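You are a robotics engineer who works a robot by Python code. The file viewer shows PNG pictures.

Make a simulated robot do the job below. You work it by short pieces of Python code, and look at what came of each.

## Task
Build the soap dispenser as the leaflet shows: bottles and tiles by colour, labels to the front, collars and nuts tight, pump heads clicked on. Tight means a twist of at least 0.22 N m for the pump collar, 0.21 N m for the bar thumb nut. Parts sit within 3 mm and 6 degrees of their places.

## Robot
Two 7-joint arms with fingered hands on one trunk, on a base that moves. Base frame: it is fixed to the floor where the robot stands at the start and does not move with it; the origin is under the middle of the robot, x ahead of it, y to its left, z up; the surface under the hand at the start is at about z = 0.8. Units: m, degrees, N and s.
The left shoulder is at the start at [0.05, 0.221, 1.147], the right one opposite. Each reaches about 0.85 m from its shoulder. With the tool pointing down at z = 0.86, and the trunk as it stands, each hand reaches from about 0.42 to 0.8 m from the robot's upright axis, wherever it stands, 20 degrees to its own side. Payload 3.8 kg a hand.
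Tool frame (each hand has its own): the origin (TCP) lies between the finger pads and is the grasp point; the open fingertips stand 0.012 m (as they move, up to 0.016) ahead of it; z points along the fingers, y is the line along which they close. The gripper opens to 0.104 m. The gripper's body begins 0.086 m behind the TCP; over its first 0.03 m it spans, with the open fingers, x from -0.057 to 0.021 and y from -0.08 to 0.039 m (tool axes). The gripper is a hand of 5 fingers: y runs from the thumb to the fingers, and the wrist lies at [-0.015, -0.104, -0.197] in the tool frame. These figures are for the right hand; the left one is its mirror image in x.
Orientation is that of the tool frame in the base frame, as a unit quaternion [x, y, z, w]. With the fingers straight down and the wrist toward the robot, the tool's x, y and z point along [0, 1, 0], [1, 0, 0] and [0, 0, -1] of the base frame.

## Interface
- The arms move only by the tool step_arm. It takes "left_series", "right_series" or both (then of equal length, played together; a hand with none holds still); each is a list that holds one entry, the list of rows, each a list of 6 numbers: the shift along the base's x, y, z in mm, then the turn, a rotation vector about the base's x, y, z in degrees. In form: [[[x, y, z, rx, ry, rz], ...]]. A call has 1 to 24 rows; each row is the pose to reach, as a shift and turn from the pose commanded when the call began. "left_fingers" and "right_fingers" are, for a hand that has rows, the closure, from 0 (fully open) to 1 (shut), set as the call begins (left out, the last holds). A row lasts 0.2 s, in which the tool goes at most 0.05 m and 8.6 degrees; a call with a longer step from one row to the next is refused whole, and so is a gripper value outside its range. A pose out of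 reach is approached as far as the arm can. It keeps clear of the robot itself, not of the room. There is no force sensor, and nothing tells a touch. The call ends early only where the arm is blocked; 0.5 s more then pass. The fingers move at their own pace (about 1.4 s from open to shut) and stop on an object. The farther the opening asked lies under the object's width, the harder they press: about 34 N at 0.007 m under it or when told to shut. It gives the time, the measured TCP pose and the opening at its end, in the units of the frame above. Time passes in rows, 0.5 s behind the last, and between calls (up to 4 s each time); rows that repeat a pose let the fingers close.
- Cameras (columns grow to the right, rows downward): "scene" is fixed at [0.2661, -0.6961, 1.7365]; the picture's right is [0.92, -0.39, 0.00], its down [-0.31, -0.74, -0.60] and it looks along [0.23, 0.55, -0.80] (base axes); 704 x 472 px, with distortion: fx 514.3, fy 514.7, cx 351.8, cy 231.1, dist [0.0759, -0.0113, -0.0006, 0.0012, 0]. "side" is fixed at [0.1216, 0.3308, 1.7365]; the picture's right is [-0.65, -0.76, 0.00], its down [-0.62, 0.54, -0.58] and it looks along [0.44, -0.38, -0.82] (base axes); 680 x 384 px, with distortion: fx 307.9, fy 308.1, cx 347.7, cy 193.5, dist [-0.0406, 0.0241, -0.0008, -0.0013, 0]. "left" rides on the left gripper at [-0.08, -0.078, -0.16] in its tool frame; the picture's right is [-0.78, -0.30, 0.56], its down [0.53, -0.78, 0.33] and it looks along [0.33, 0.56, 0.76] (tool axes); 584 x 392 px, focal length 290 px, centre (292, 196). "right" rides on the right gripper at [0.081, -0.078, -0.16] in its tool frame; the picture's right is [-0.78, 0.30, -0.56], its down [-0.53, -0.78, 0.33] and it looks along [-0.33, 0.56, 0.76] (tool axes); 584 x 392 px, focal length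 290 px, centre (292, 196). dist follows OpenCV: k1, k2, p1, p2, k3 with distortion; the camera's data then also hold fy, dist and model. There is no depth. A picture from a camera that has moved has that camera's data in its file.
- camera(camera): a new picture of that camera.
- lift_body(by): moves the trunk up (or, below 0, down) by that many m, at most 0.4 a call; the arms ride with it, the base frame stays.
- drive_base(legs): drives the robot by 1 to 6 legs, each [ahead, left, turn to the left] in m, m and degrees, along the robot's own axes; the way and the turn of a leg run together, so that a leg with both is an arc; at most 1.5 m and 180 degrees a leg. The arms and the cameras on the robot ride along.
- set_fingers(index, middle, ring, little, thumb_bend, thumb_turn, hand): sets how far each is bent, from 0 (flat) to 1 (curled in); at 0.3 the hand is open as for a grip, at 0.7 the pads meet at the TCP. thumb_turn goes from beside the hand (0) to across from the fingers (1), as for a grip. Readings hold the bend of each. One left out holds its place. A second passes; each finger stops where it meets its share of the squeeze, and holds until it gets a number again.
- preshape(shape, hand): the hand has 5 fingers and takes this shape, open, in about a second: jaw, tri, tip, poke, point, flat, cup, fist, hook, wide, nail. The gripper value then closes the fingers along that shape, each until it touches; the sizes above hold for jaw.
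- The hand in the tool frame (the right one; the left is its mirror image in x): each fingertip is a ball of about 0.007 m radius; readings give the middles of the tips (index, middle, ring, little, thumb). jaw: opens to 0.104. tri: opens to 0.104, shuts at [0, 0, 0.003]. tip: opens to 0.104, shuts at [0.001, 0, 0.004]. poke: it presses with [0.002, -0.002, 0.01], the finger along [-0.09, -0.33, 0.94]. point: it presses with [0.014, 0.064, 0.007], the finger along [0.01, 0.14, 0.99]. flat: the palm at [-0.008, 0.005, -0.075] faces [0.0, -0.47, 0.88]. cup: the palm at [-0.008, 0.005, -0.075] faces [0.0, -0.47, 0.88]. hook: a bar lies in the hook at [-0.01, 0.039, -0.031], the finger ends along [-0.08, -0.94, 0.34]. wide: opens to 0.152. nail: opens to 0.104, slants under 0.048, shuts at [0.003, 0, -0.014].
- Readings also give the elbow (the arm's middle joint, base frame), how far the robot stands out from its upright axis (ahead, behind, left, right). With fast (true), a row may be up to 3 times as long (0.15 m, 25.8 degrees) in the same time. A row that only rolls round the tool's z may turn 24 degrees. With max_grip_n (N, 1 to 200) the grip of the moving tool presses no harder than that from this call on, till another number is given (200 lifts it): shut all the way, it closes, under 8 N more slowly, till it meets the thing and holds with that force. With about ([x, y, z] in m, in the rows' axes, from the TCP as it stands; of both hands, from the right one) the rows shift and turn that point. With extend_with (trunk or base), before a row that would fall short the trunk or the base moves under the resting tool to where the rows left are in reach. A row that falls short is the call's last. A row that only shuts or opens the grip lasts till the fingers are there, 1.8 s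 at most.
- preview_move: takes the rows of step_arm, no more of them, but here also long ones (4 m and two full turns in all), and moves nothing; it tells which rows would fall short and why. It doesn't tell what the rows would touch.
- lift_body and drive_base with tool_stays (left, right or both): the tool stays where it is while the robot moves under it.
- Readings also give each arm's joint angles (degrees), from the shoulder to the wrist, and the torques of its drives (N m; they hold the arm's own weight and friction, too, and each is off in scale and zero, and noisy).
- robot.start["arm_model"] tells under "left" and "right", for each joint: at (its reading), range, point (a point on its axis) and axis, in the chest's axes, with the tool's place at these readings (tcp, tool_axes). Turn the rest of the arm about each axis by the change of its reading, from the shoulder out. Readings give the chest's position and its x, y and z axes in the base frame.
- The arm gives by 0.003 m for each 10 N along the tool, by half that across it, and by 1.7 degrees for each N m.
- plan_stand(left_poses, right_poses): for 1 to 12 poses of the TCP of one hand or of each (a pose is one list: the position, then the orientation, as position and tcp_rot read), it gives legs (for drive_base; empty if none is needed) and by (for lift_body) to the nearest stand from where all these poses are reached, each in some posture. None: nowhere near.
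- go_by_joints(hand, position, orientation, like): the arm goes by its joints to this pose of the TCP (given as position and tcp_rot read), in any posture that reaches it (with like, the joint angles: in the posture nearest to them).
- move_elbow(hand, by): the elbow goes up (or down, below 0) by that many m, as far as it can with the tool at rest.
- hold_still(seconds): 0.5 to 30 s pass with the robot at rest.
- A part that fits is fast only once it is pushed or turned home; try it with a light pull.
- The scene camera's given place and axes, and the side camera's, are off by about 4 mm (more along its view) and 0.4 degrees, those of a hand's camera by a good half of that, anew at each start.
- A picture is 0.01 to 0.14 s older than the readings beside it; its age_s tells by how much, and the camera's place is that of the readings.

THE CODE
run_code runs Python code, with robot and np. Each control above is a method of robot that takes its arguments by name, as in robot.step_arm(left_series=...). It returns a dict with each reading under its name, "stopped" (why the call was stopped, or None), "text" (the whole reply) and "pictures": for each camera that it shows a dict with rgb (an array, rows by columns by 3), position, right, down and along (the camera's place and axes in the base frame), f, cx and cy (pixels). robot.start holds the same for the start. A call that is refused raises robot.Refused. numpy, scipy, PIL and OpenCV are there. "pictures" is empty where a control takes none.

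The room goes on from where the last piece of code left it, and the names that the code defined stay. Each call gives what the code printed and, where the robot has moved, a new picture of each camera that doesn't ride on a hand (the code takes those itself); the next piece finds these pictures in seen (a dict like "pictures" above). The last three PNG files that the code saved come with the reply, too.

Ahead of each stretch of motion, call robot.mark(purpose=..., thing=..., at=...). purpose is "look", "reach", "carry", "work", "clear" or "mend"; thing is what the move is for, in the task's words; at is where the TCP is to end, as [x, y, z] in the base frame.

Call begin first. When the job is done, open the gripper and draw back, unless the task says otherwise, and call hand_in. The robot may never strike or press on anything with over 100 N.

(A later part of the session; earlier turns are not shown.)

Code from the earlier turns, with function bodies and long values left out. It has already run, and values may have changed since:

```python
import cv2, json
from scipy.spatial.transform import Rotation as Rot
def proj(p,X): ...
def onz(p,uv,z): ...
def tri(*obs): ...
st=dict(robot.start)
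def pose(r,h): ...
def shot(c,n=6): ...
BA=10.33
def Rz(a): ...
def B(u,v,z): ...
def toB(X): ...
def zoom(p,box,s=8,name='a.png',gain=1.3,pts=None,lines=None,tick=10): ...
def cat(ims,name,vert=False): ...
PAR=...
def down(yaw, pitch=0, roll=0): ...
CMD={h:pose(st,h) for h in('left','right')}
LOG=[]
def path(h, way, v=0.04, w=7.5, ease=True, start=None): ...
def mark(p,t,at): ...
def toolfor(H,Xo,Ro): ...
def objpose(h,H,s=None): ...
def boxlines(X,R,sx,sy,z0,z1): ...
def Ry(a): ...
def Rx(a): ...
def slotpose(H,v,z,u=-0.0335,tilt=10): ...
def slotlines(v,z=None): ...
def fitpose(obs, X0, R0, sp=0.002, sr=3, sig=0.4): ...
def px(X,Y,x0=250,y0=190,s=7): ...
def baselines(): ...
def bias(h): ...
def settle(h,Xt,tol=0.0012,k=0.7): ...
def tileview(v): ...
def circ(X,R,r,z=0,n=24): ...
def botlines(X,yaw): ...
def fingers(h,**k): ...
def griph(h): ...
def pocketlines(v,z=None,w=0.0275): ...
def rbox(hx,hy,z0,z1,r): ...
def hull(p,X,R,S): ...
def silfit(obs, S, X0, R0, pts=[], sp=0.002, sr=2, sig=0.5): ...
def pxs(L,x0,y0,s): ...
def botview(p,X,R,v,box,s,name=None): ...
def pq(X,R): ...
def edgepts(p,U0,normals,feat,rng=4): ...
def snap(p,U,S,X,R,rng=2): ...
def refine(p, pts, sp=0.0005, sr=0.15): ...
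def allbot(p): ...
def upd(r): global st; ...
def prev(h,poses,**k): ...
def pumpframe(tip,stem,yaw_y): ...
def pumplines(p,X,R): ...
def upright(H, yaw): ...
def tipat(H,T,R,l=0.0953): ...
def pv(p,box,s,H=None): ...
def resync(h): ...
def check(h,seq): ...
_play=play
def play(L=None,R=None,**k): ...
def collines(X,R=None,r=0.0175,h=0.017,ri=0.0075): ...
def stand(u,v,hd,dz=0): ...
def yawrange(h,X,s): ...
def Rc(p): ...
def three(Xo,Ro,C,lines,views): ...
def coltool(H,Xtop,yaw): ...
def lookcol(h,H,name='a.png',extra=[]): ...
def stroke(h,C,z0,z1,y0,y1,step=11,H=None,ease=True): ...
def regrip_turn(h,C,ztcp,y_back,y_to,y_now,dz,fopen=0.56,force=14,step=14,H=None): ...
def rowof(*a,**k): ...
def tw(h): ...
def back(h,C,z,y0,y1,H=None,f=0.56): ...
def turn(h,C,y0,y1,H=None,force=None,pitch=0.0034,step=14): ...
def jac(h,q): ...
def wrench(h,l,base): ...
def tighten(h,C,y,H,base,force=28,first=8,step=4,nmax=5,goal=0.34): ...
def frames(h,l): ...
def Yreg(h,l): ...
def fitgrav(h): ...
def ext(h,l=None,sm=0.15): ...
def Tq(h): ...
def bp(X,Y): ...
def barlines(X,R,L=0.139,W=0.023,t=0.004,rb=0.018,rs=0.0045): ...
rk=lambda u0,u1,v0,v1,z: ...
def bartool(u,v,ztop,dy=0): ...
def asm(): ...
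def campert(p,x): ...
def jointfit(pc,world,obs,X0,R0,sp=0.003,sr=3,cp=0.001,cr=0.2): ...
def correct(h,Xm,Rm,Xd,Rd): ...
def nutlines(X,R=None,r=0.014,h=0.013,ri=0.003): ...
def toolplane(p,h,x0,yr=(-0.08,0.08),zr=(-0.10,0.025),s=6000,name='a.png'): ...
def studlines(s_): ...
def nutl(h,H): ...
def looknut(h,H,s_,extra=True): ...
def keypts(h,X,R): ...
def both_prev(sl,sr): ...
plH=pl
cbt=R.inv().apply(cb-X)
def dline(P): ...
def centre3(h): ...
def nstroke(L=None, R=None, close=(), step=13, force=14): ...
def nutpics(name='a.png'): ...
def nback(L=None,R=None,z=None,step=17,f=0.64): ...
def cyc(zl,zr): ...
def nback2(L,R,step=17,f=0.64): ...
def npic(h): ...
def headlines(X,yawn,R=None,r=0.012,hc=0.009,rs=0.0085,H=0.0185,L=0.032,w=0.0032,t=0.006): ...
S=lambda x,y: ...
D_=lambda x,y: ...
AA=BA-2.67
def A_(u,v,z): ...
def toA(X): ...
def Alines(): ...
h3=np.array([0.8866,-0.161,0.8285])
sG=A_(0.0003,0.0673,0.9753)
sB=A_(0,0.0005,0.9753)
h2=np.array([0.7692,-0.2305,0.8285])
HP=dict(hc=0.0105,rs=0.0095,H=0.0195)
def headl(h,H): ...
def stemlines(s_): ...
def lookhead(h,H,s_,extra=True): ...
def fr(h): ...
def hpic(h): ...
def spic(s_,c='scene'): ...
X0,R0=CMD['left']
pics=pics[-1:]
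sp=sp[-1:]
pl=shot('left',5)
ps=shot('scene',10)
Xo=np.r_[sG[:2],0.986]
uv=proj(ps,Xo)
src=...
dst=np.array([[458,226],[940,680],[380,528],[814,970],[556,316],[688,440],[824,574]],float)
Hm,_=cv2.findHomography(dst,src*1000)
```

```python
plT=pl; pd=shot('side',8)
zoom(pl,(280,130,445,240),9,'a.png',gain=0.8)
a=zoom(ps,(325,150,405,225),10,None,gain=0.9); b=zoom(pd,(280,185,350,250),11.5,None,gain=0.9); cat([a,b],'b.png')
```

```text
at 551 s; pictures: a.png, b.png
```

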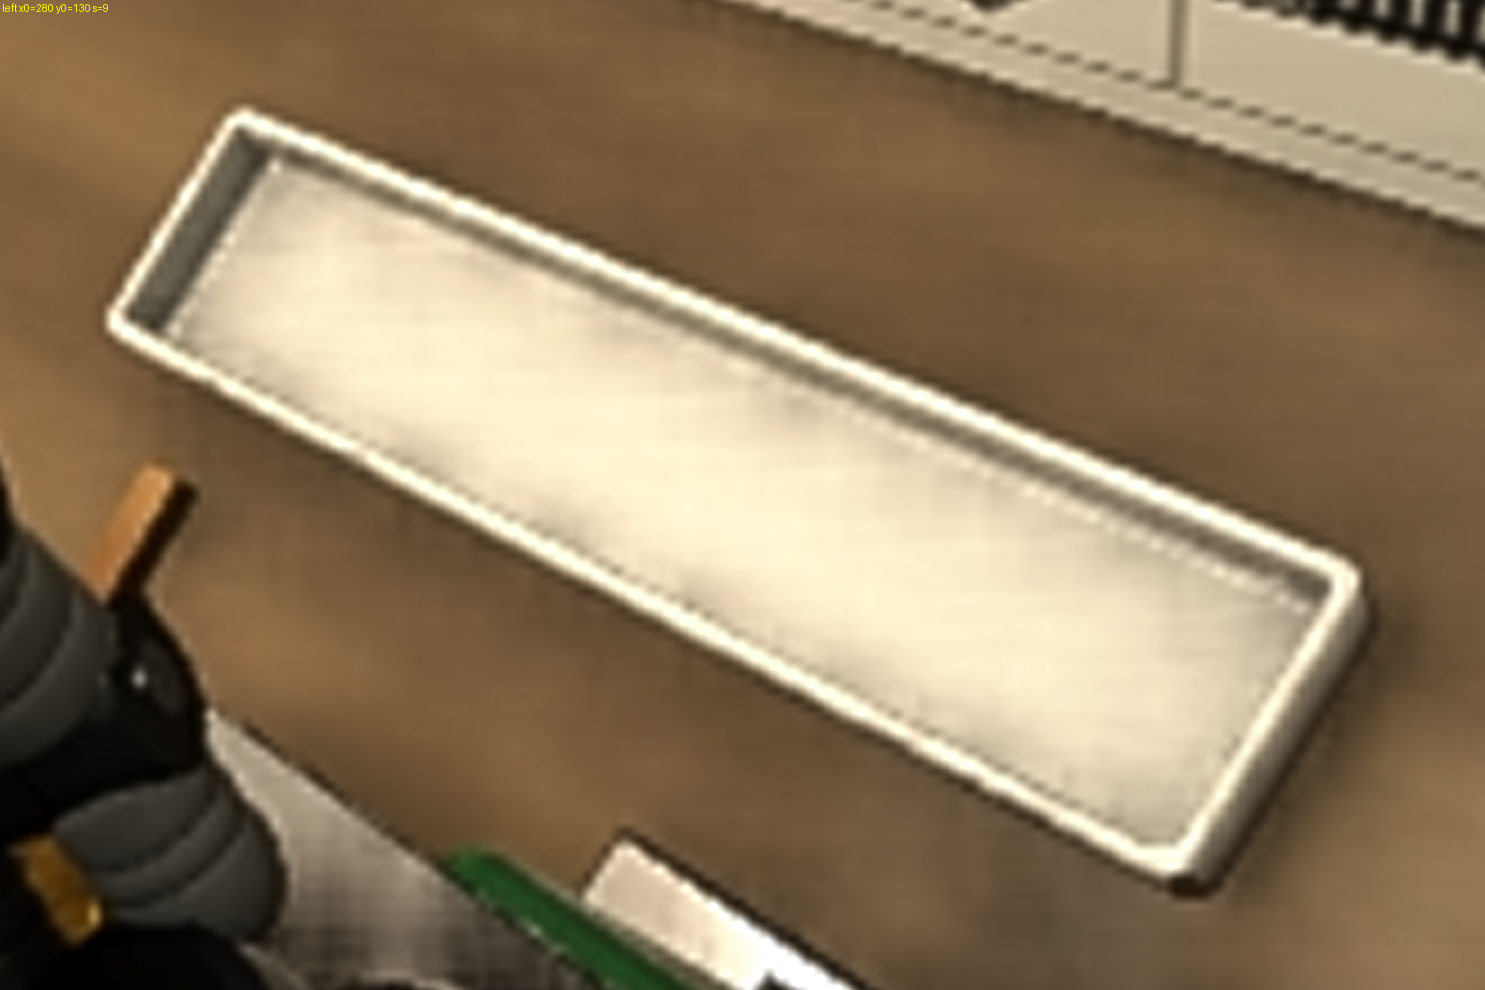

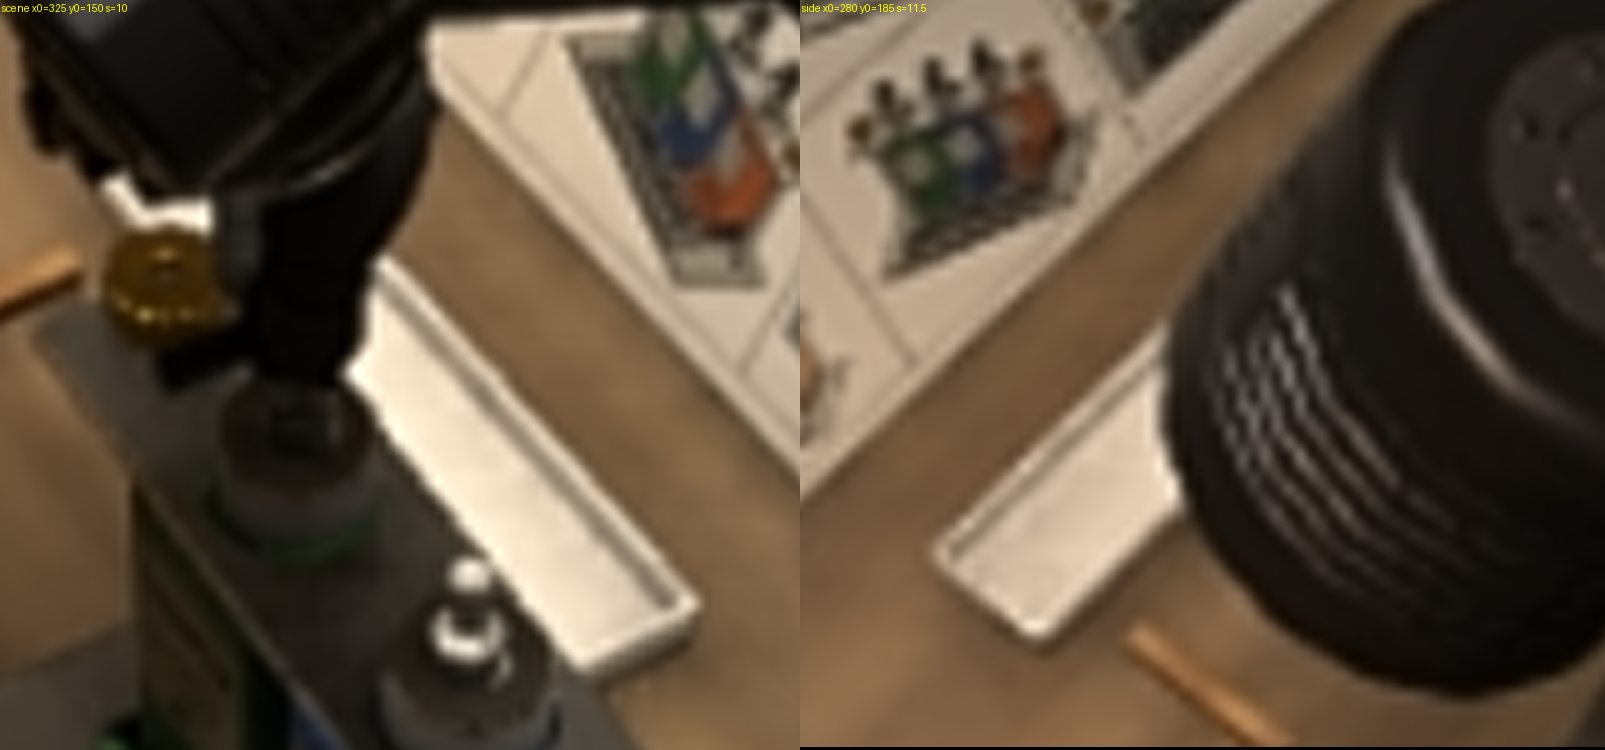

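```python
Lp=lambda x,y:px(x,y,280,130,9)
print(toB(tri((pl,Lp(238,101)),(pd,px(930-800,551,280,185,11.5)))[0]), toB(tri((pl,Lp(102,326)),(pd,px(1040-800,643,280,185,11.5)))[0]), toB(tri((pl,Lp(1370,567)),(ps,px(702,600,325,150,10)))[0]), toB(tri((pl,Lp(1180,883)),(ps,px(580,675,325,150,10)))[0]))
for z in (0.820,0.822,0.824): print(z,[np.round(toB(onz(pl,Lp(*c),z))[:2]*1000,1) for c in ((238,101),(102,326),(1370,567),(1180,883))])
print(PAR)
```

```text
[0.1095 0.2601 0.8249] [0.0651 0.261  0.824 ] [0.108  0.0619 0.8254] [0.0652 0.0557 0.8357]
0.82 [array([111.2, 265. ]), array([ 66.4, 265.3]), array([109.3,  63.7]), array([65. , 63.6])]
0.822 [array([110.7, 263.1]), array([ 66.2, 263.4]), array([108.8,  63. ]), array([64.8, 63. ])]
0.824 [array([110.2, 261.2]), array([ 66. , 261.5]), array([108.4,  62.3]), array([64.6, 62.3])]
{'bx': np.float64(0.5510243900156265), 'by': np.float64(-0.11496088282657624), 'ba': np.float64(10.271427861297195), 'zp': np.float64(0.81533049677247), 'zw': np.float64(0.8402046313206621), 'zs': np.float64(0.823773344246267), 'zf': np.float64(0.8203341785488469), 'zsh': np.float64(0.9260960245530814), 'zst': np.float64(0.9485687548615953), 'pitch': np.float64(0.06747679943165023), 'hw': np.float64(0.02995414097233253), 'post': np.float64(0.11970709340090845), 'plF': np.float64(0.034681355269996265), 'plN': np.float64(-0.09617689118996778), 'plW': np.float64(0.13831709665388983), 'frF': np.float64(-0.044986874815641203), 'frN': np.float64(-0.09451695387109223), 'frW': np.float64(0.1024495540520372), 'sN': np.float64(-0.03962167338765952), 'sW': np.float64(0.027236089384974155)}
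at 551 s; pictures: none, as the robot has not moved
```

```python
X0,R0=CMD['left']
play(L=[(np.r_[X0[:2],z],R0) for z in (0.9845,0.9815)]); fr('left')
mark('reach','pump head',CMD['right'][0])
play(L=[CMD['left']]*3,R=[CMD['right']]*3,lf=0.62,rf=1.0,max_grip_n=18)
fr('right'); print(centre3('right'))
pl=shot('left',4); pr=shot('right',4)
Xo=np.r_[sG[:2],0.985]
cat([zoom(pl,(245,195,355,305),8,None,gain=1.8,lines=headlines(Xo,AA+180,**HP)),zoom(pr,(225,195,335,305),8,None,gain=1.8,lines=headlines(h2,-53,**HP))],'a.png')
```

```text
left t 551.9 B [ -1.   62.5 983.5] err [-0.7 -0.7  2. ] [ 0.3  0.2 -0.1] open 0.0146 q [122.5, 3.8, -106.6, 91.1, 90.6, -104.8, 139.5] tq [13.1, 2.52, 4.91, -1.77, -0.1, 0.11, -0.01]
[ -9.5  15.4   4.5   9.7  15.1   4.3   0.3 -15.6   3. ] [ 0.37  0.59 -6.04 -0.14 -0.01 -0.09] cmd z 0.9815
left t 554.0 B [ -0.9  62.9 981. ] err [-0.7 -0.3 -0.5] [ 0.2  0.3 -0.2] open 0.0395 q [122.3, 3.7, -106.7, 91.2, 90.6, -104.6, 139.6] tq [16.18, 2.33, 6.2, -3.12, -0.48, -0.51, 0.08]
right t 554.0 B [ 193.6 -152.2  828.5] err [-1.2 -0.7  0.5] [ 0.   0.1 -0. ] open 0.0182 q [93.9, 41.3, -102.9, 60.5, 117.5, -42.4, -37.9] tq [12.64, 1.37, 8.55, 0.12, 0.3, 0.85, 0.23]
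[  9.1  12.8   4.4  -8.7  15.6   3.1   0.7 -18.3   3.4] [-0.44  0.11  0.71 -0.04 -0.02 -0.01] cmd z 0.8280
(array([-0.0022, -0.0008]), np.float64(0.017692212261384933))
at 554 s; pictures: scene, side, a.png
```

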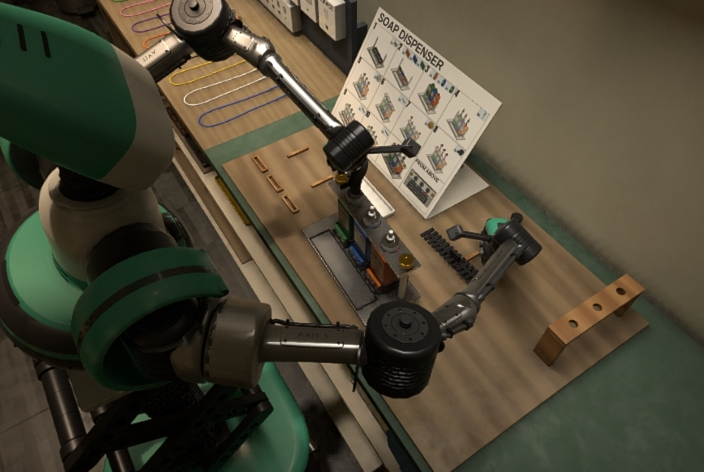

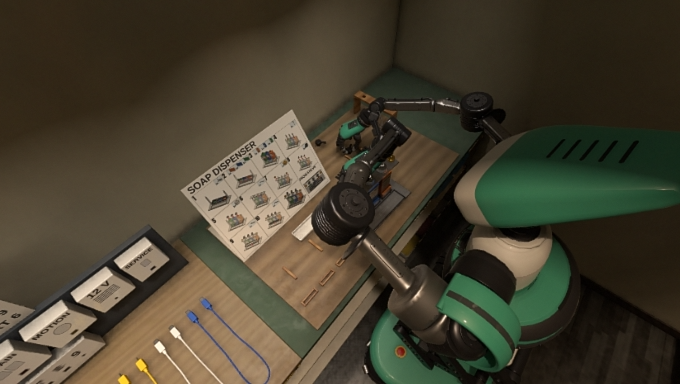

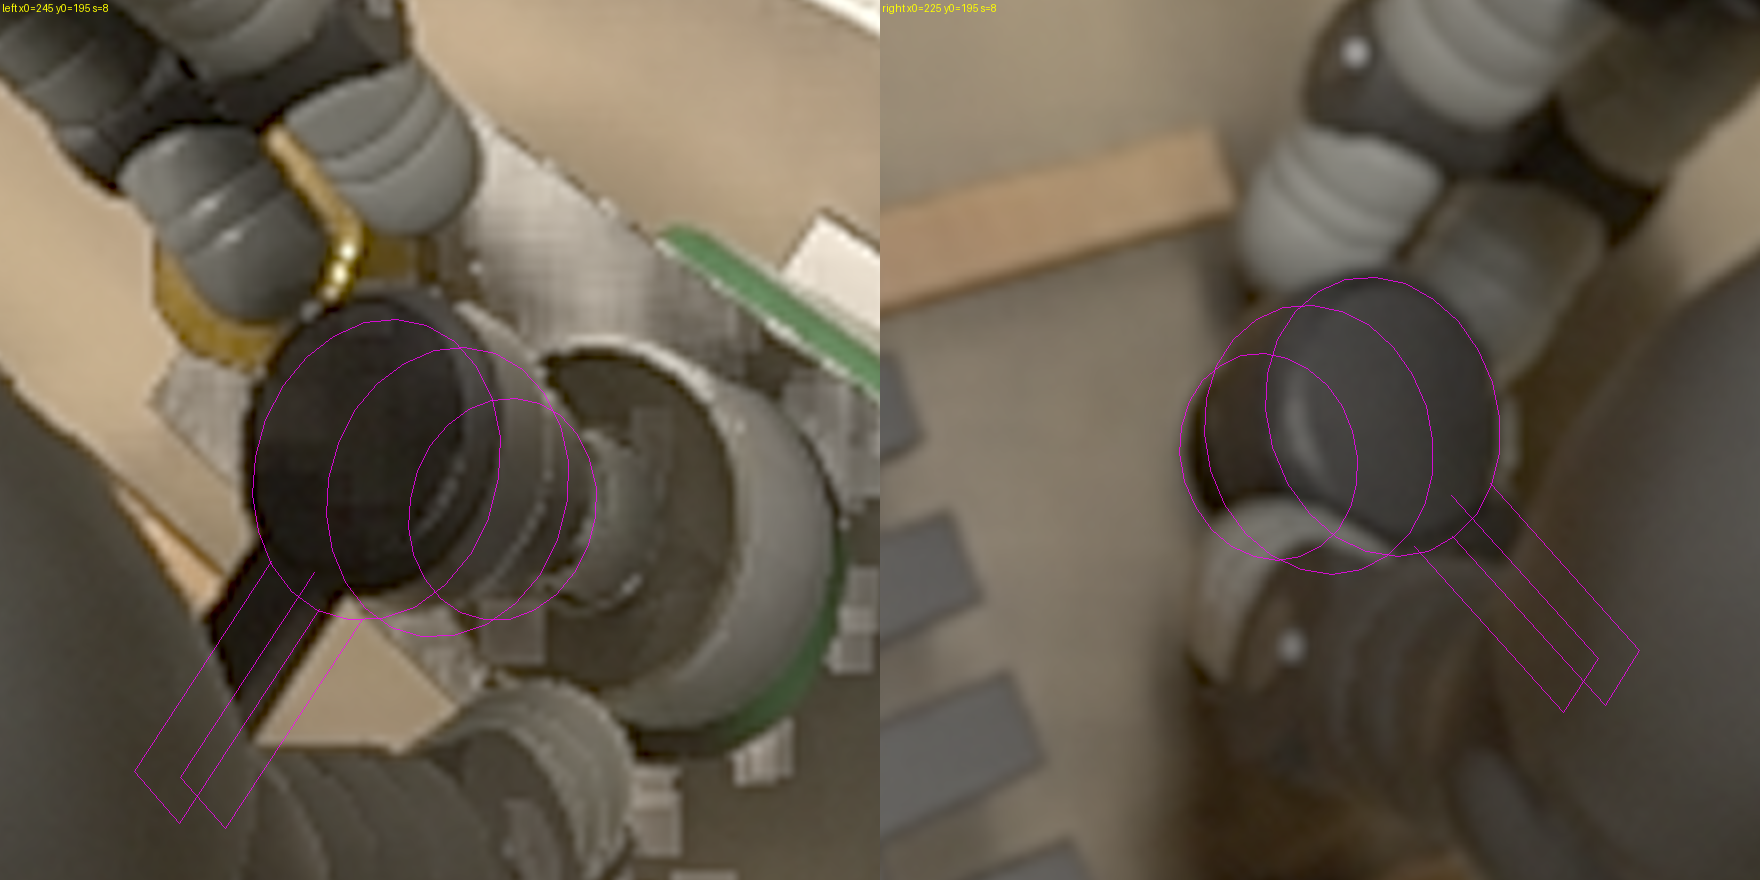

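```python
HH2=(np.array([-0.0018,-0.001,-0.0005]),down(55).inv()*Rz(-53))
yr=55+(AA-180+53); print(yr)
X0,R0=CMD['left']
TG=B(0.0671,0.207,0.825); ty=BA-0.45
sl=path('left',[(X0+[0,0.002,0.028],down(66)),(B(0.02,0.14,1.012),down(40)),(B(0.055,0.2,0.96),down(18)),(np.r_[TG[:2],0.87],down(ty))],v=0.035,w=8)
X0,R0=CMD['right']; Xa,Ra=coltool(HH2,np.r_[sB[:2],1.006],yr)
sr=path('right',[(X0+[0,0,0.03],down(52)),(B(0.16,-0.135,0.94),down(22)),(B(0.09,-0.08,1.005),down(-18)),(B(0.02,-0.02,1.012),down(-55)),(Xa,Ra)],v=0.035,w=8)
n=max(len(sr),len(sl)); print(len(sl),len(sr),min(np.linalg.norm(keypts('right',*sr[min(i,len(sr)-1)])[:,None]-keypts('left',*sl[min(i,len(sl)-1)])[None],axis=2).min() for i in range(n)))
if both_prev(sl,sr):
    mark('carry','pump head',np.r_[sB[:2],0.9835])
    _play(L=sl,R=sr); fr('right'); print(centre3('right'))
    pr,ps,pd=lookhead('right',HH2,sB)
```

```text
-64.3985721387028
11 17 0.13469639078652235
every row is in reach
left t 557.9 B [ 67.4 206.8 870.2] err [ 0.4 -0.2  0.2] [0.1 0.2 0.1] open 0.0395 q [115.5, 44.0, -120.4, 112.6, 54.5, -57.5, 82.7] tq [15.69, -0.61, 7.57, -1.82, -0.64, 0.19, 0.08]
right t 557.9 B [  -2.3   -4.8 1005.6] err [1.  1.  0.1] [-0.1  0.1 -0.2] open 0.0176 q [133.7, 16.4, -116.3, 100.2, 101.6, -103.0, 146.5] tq [10.13, 2.74, 7.36, -3.62, -0.28, -0.51, 0.21]
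[  7.8  11.9   4.2  -8.9  15.1   4.3   0.7 -18.3   3.4] [-0.61 -0.54  2.29  0.17 -0.02  0.07] cmd z 1.0055
(array([-0.0034, -0.0014]), np.float64(0.017391167676061723))
at 558 s; pictures: scene, side, a.png, b.png
```

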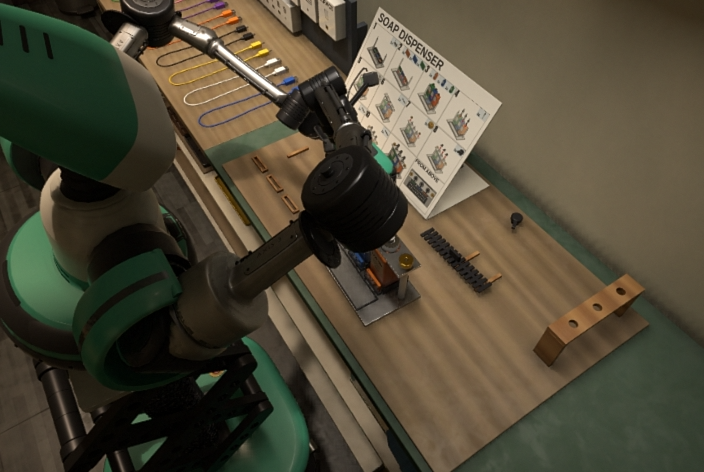

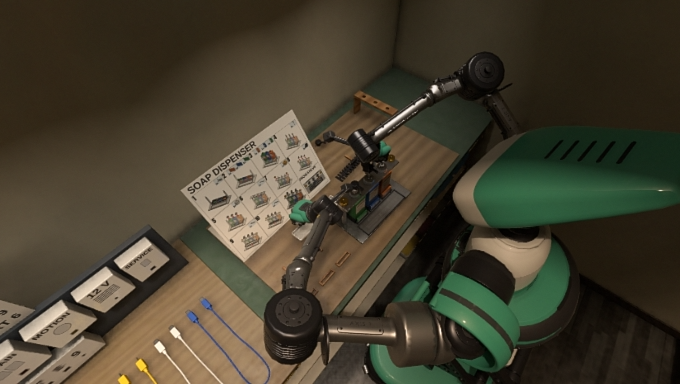

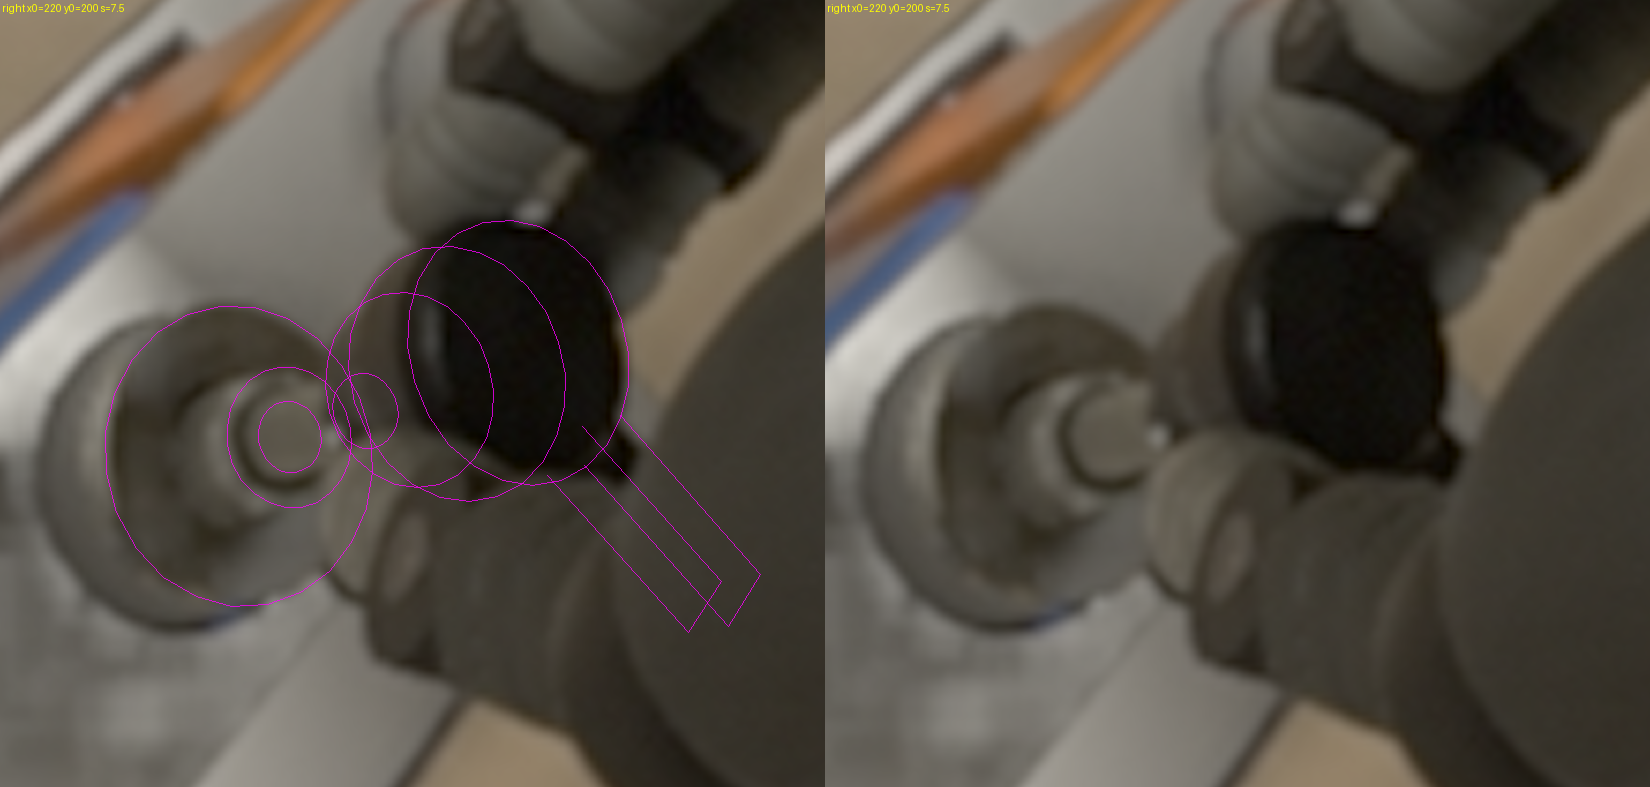

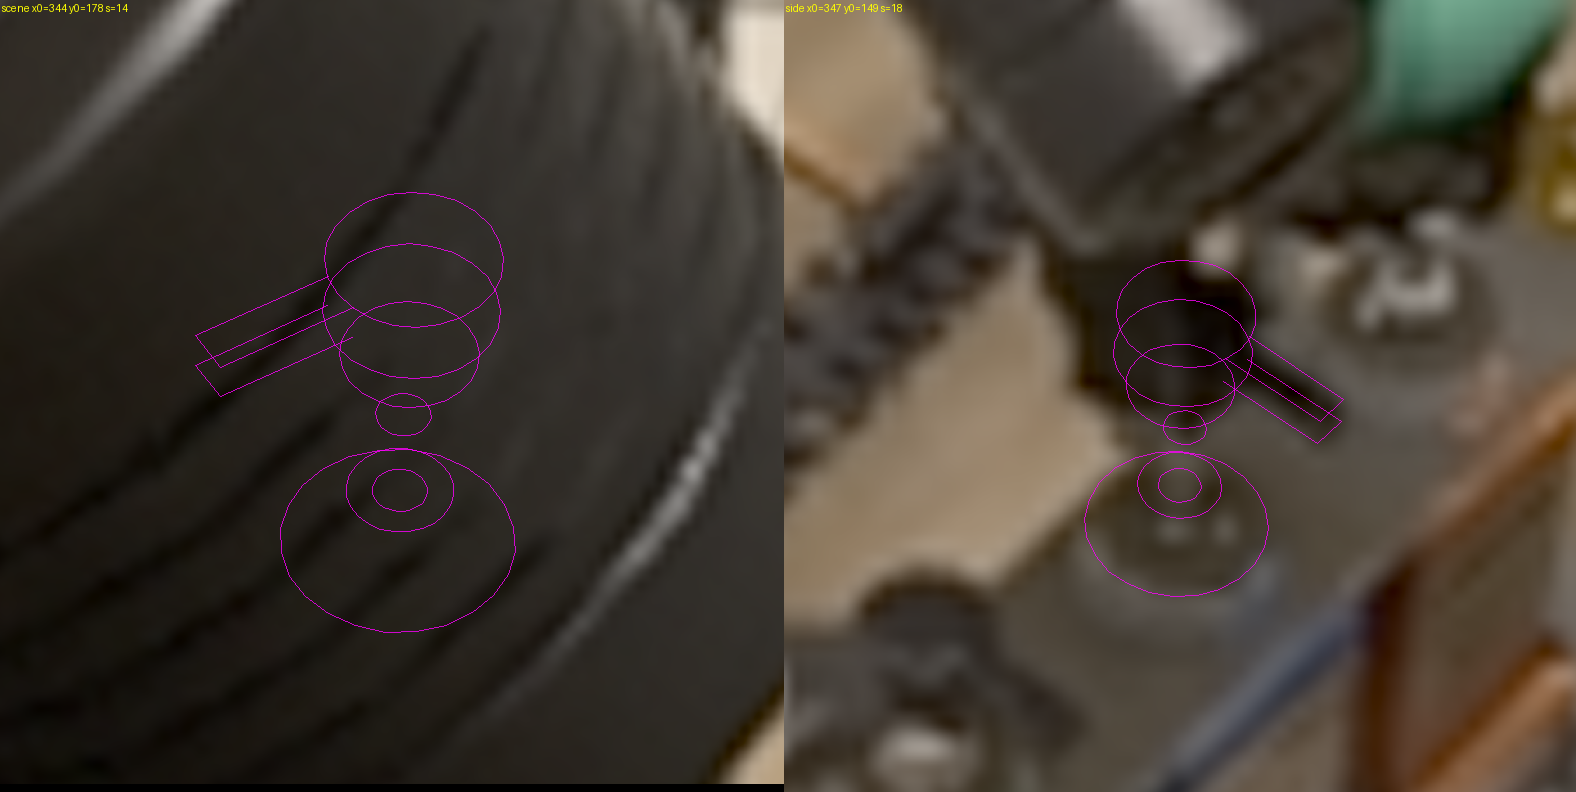

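```python
def offs(p,h,head,pump,collar,dz=0.0005,x0=220,y0=200,s=7.5):
    zt=(pose(st,h)[0][2]+CMD[h][0][2])/2+dz
    a=onz(p,px(*head,x0,y0,s),zt); b=onz(p,px(*pump,x0,y0,s),0.959); c=onz(p,px(*collar,x0,y0,s),0.948)
    print('head',a,'pump',b,'collar',c,'offset',np.round((a-(b+c)/2)[:2]*1000,1),'cam',p['position']); return (a-(b+c)/2)[:2]
offs(pr,'right',(515,347),(288,437),(241,453)); print(sB, objpose('right',HH2)[0])
zoom(pr,(250,215,320,280),12,'a.png',gain=2.6)
```

```text
head [ 0.5482 -0.1196  1.006 ] pump [ 0.5467 -0.1207  0.959 ] collar [ 0.5467 -0.1207  0.948 ] offset [1.5 1.1] cam [ 0.588  -0.0109  1.1679]
[ 0.5465 -0.121   0.9753] [ 0.5475 -0.12    1.0061]
at 558 s; pictures: a.png
```

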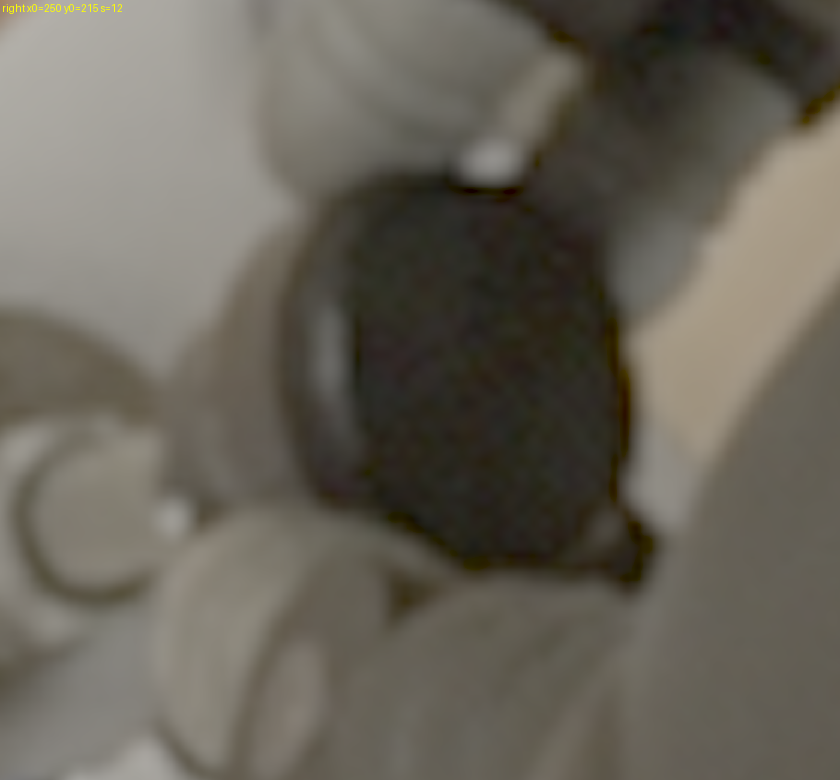

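```python
X0,R0=CMD['right']; d=np.array([-0.0011,-0.0007,0])
play(R=[(np.r_[(X0+d)[:2],z],R0) for z in (1.002,0.998,0.995,0.992,0.9895)]); fr('right')
pr,ps,pd=lookhead('right',HH2,sB)
```

```text
right t 559.2 B [ -3.1  -5.7 989.7] err [1.5 0.7 0.2] [-0.1  0.1 -0.1] open 0.0178 q [132.5, 16.6, -116.9, 101.3, 100.5, -101.8, 147.8] tq [8.49, 2.44, 5.93, -2.23, 0.09, -0.34, 0.11]
[  7.8  11.9   4.2  -8.9  15.1   4.3   0.7 -18.3   3.4] [-1.09 -1.75 -2.81  0.17 -0.05  0.13] cmd z 0.9895
at 559 s; pictures: scene, side, a.png, b.png
```

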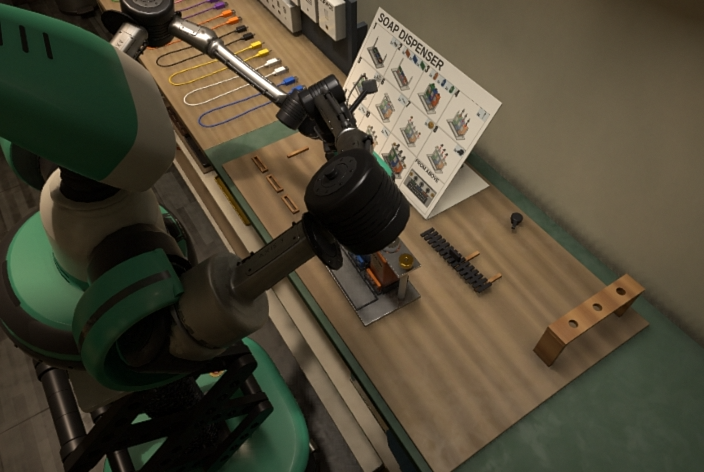

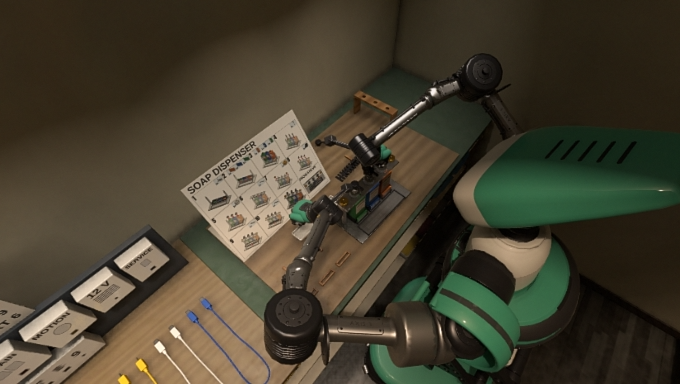

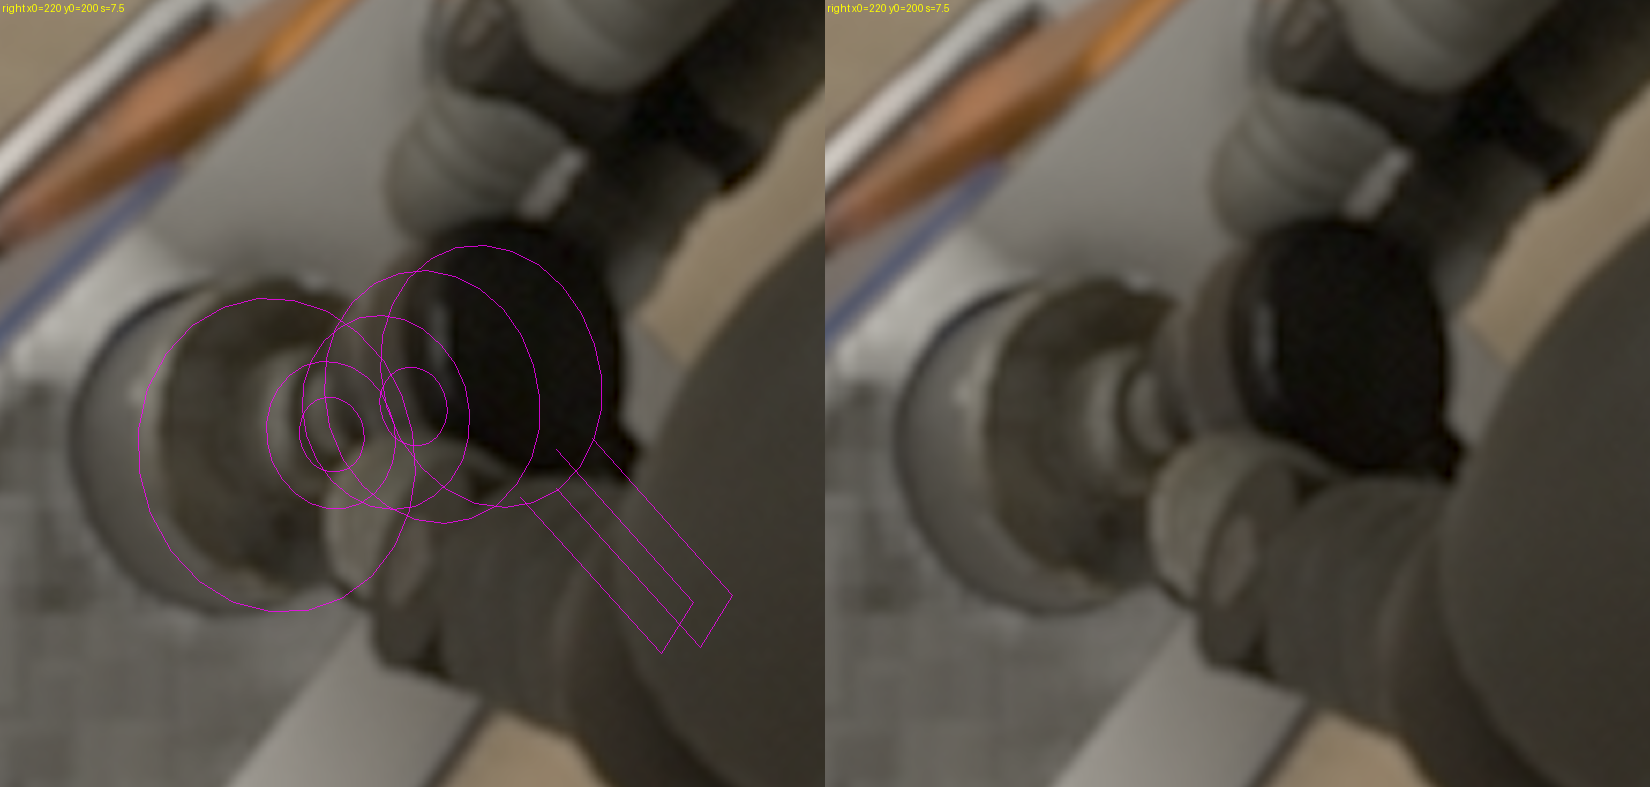

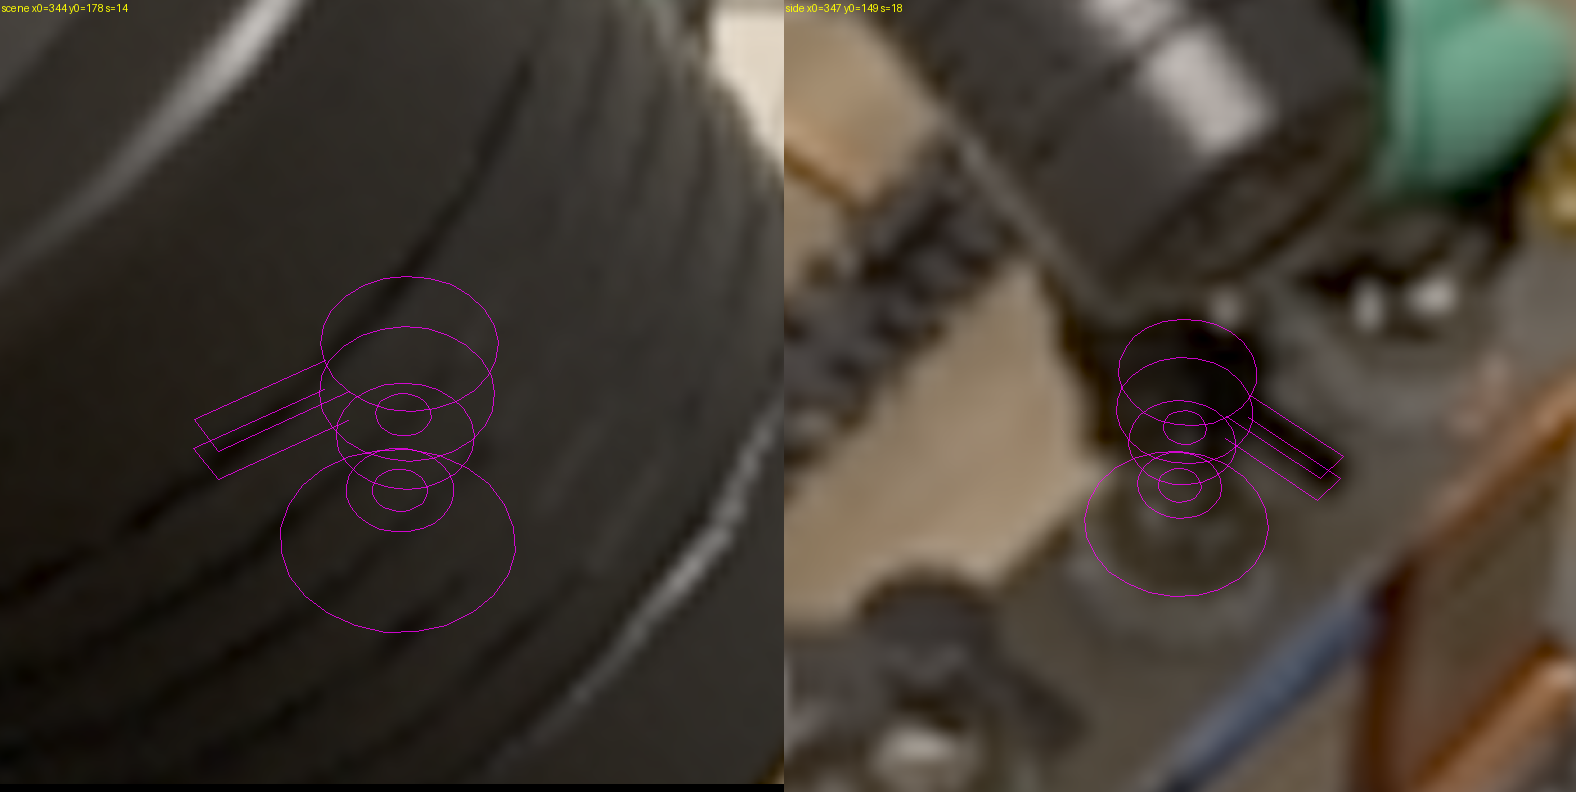

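```python
def presshome(h,s_,zs=(0.9875,0.9855,0.9835,0.9815,0.9795),zend=0.9725):
    key='L' if h=='left' else 'R'; fk_='lf' if h=='left' else 'rf'
    mark('work','pump head',np.r_[s_[:2],0.983])
    X0,R0=CMD[h]; pics=[]
    play(**{key:[(np.r_[X0[:2],z],R0) for z in zs],fk_:1.0},max_grip_n=26); fr(h); pics.append(hpic(h))
    if pose(st,h)[0][2]>0.9875: cat(pics,'a.png'); print('not sliding'); return False
    play(**{key:[(np.r_[X0[:2],z],R0) for z in np.linspace(zs[-1],zend,4)[1:]]}); fr(h); pics.append(hpic(h))
    play(**{key:[(np.r_[X0[:2],z],R0) for z in (0.977,0.981,0.9845,0.987)]}); fr(h); pics.append(hpic(h))
    cat(pics,'a.png'); return True
presshome('right',sB)
pd=shot('side',8); uv=proj(pd,sB); zoom(pd,(int(uv[0])-30,int(uv[1])-30,int(uv[0])+30,int(uv[1])+30),14,'b.png',gain=1.9,lines=headlines(np.r_[sB[:2],0.987],AA+180,**HP)+headlines(np.r_[sG[:2],0.985],AA+180,**HP))
```

```text
right t 560.5 B [ -4.4  -5.6 984.2] err [0.2 0.5 4.7] [ 0.1 -0.2  0.2] open 0.016 q [131.7, 16.5, -117.3, 101.6, 99.8, -101.2, 148.5] tq [6.94, 1.96, 4.38, -1.03, 0.41, -0.11, -0.03]
[ 10.1  12.3   3.   -6.8  15.1   3.   -1.  -17.8   2.2] [-1.31 -2.91 -7.94  0.17 -0.07  0.25] cmd z 0.9795
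right t 561.4 B [ -4.1  -4.3 982.8] err [ 0.3  1.9 10.3] [ 0.1 -0.3  0.1] open 0.0167 q [131.5, 16.6, -117.4, 101.7, 99.3, -101.0, 148.7] tq [3.63, 1.41, 1.11, 1.63, 0.95, 0.76, -0.16]
[  9.3  12.2   2.5  -6.8  15.1   3.   -0.4 -18.    1.9] [ -1.27  -4.5  -19.67   0.27  -0.25   0.44] cmd z 0.9725
right t 562.5 B [ -3.9  -6.  984.9] err [ 0.8  0.2 -2.1] [-0.   0.1  0.2] open 0.0151 q [131.7, 16.7, -116.9, 101.5, 99.9, -101.7, 148.2] tq [11.11, 2.89, 8.17, -4.35, -0.27, -1.06, 0.19]
[ 10.5  13.1   3.5  -7.6  16.    3.7   1.2 -17.2   2.5] [-0.83 -1.05  6.2   0.12  0.16 -0.03] cmd z 0.9870
at 563 s; pictures: scene, side, a.png, b.png
```

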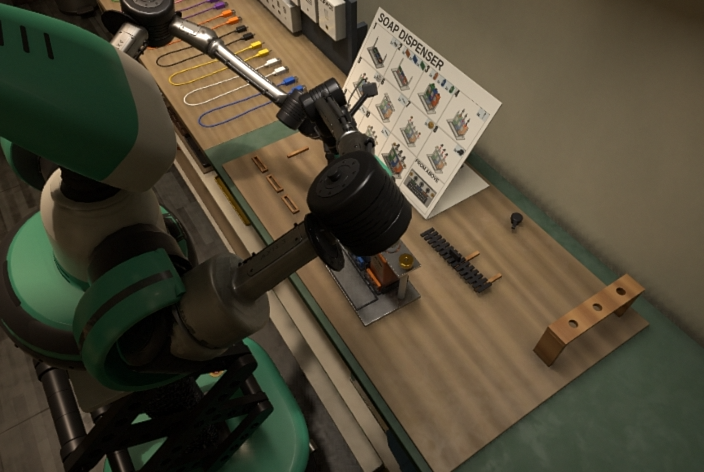

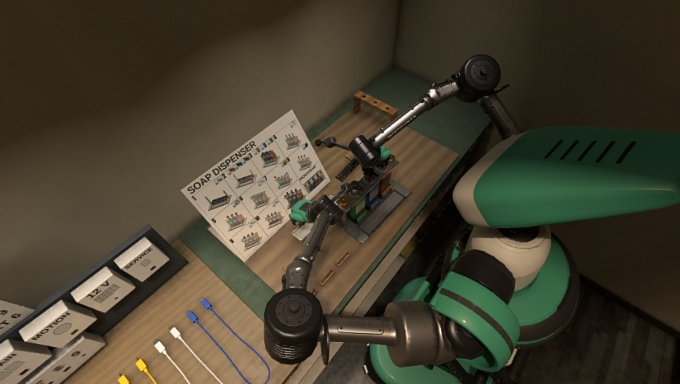

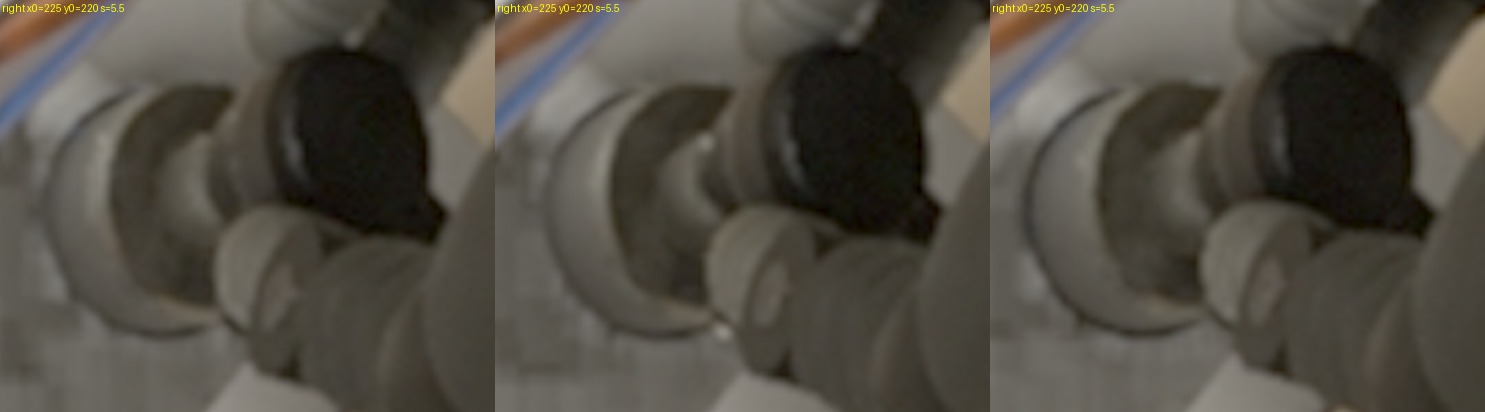

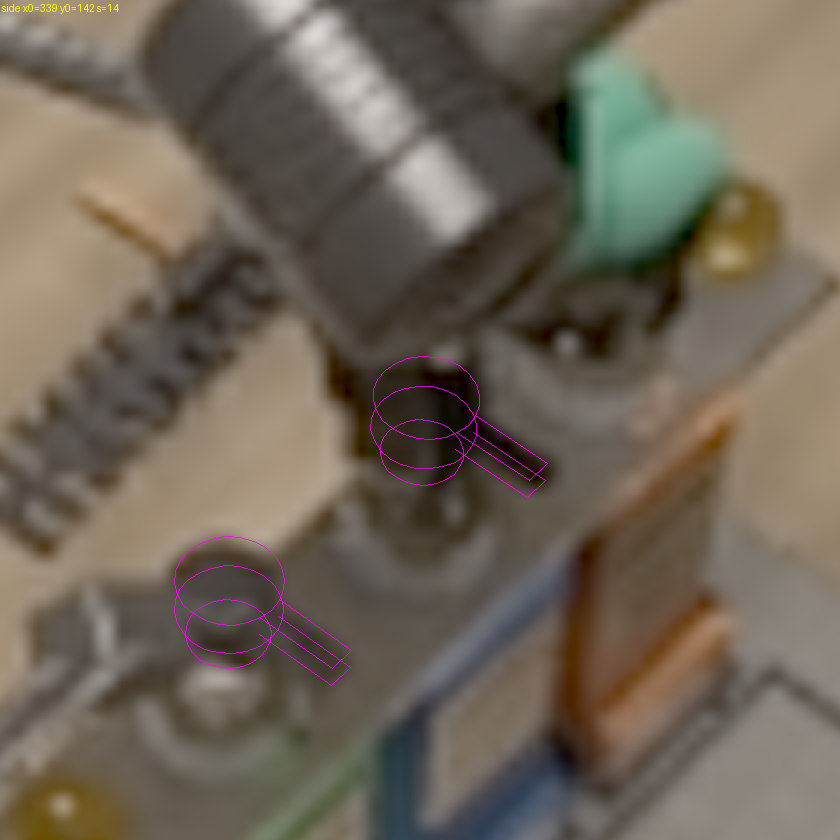

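```python
seen_=set()
for l in LOG:
    k=tuple(np.round(l['trunk travel left (down, up)'],2))
    if k not in seen_: seen_.add(k); print(l['t'],l['trunk travel left (down, up)'],l['robot x, y, heading'],l['chest position'],np.round(l['chest axes'],2).tolist())
print(st['chest position'],st['trunk travel left (down, up)'],st['stands out'])
def Rl(yaw,a,p=0): return down(yaw,p)*Rot.from_euler('y',a,degrees=True)
sh=np.array([0.168,-0.329,1.135])
for yaw,a,p in ((-10,15,0),(-20,15,0),(-30,20,0),(-20,20,0),(-20,25,0),(-30,30,0),(-20,20,5),(-20,15,8)):
    R=Rl(yaw,a,p); X=np.r_[h3[:2],0.828]; W=X+R.apply([-0.015,-0.104,-0.197]); P=X+R.apply(cbt)
    print(yaw,a,p,'wrist',np.linalg.norm(W-sh).round(3),'low',np.linalg.norm(W-sh+[0,0,0.1]).round(3),'cam',np.round(toB(P)*1000),round(dline(P)*1000))
    r=robot.plan_stand(right_poses=[list(X)+list(R.as_quat())]); print('   ',r['text'].split('\n')[0][:200])
```

```text
0.9 [-0.225, 0.231] [-0.0016, 0.0022, -0.2] [0.0115, 0.0009, 1.1527] [[0.99, 0.0, -0.14], [0.0, 1.0, 0.0], [0.14, -0.0, 0.99]]
119.7 [-0.213, 0.243] [-0.0016, 0.0022, -0.2] [0.0151, -0.0009, 1.1403] [[0.99, 0.0, -0.15], [0.0, 1.0, 0.0], [0.15, 0.0, 0.99]]
374.6 [-0.215, 0.241] [0.0723, -0.1199, 10.5] [0.0884, -0.1192, 1.1426] [[0.97, 0.18, -0.15], [-0.18, 0.98, 0.0], [0.15, 0.03, 0.99]]
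[0.0897, -0.1192, 1.1427] [-0.215, 0.241] [0.602, 0.376, 0.481, 0.351]
-10 15 0 wrist 0.629 low 0.617 cam [ 251.  -40. 1019.] 52
    legs: [[0.075, 0.0, 0.0]]
-20 15 0 wrist 0.627 low 0.615 cam [ 264.  -28. 1019.] 37
    legs: [[0.075, 0.0, 0.0]]
-30 20 0 wrist 0.62 low 0.607 cam [ 267.  -32. 1022.] 41
    legs: [[0.075, 0.0, 0.0]]
-20 20 0 wrist 0.62 low 0.607 cam [ 255.  -43. 1022.] 54
    legs: [[0.075, 0.0, 0.0]]
-20 25 0 wrist 0.613 low 0.599 cam [ 247.  -58. 1023.] 70
    legs: [[0.075, 0.0, 0.0]]
-30 30 0 wrist 0.603 low 0.588 cam [ 245.  -58. 1022.] 71
    legs: [[0.075, 0.0, 0.0]]
-20 20 5 wrist 0.609 low 0.595 cam [ 241.  -35. 1013.] 50
    legs: [[0.075, 0.0, 0.0]]
-20 15 8 wrist 0.61 low 0.596 cam [ 242.  -15. 1005.] 32
    legs: [[0.075, 0.0, 0.0]]
at 563 s; pictures: scene, side
```

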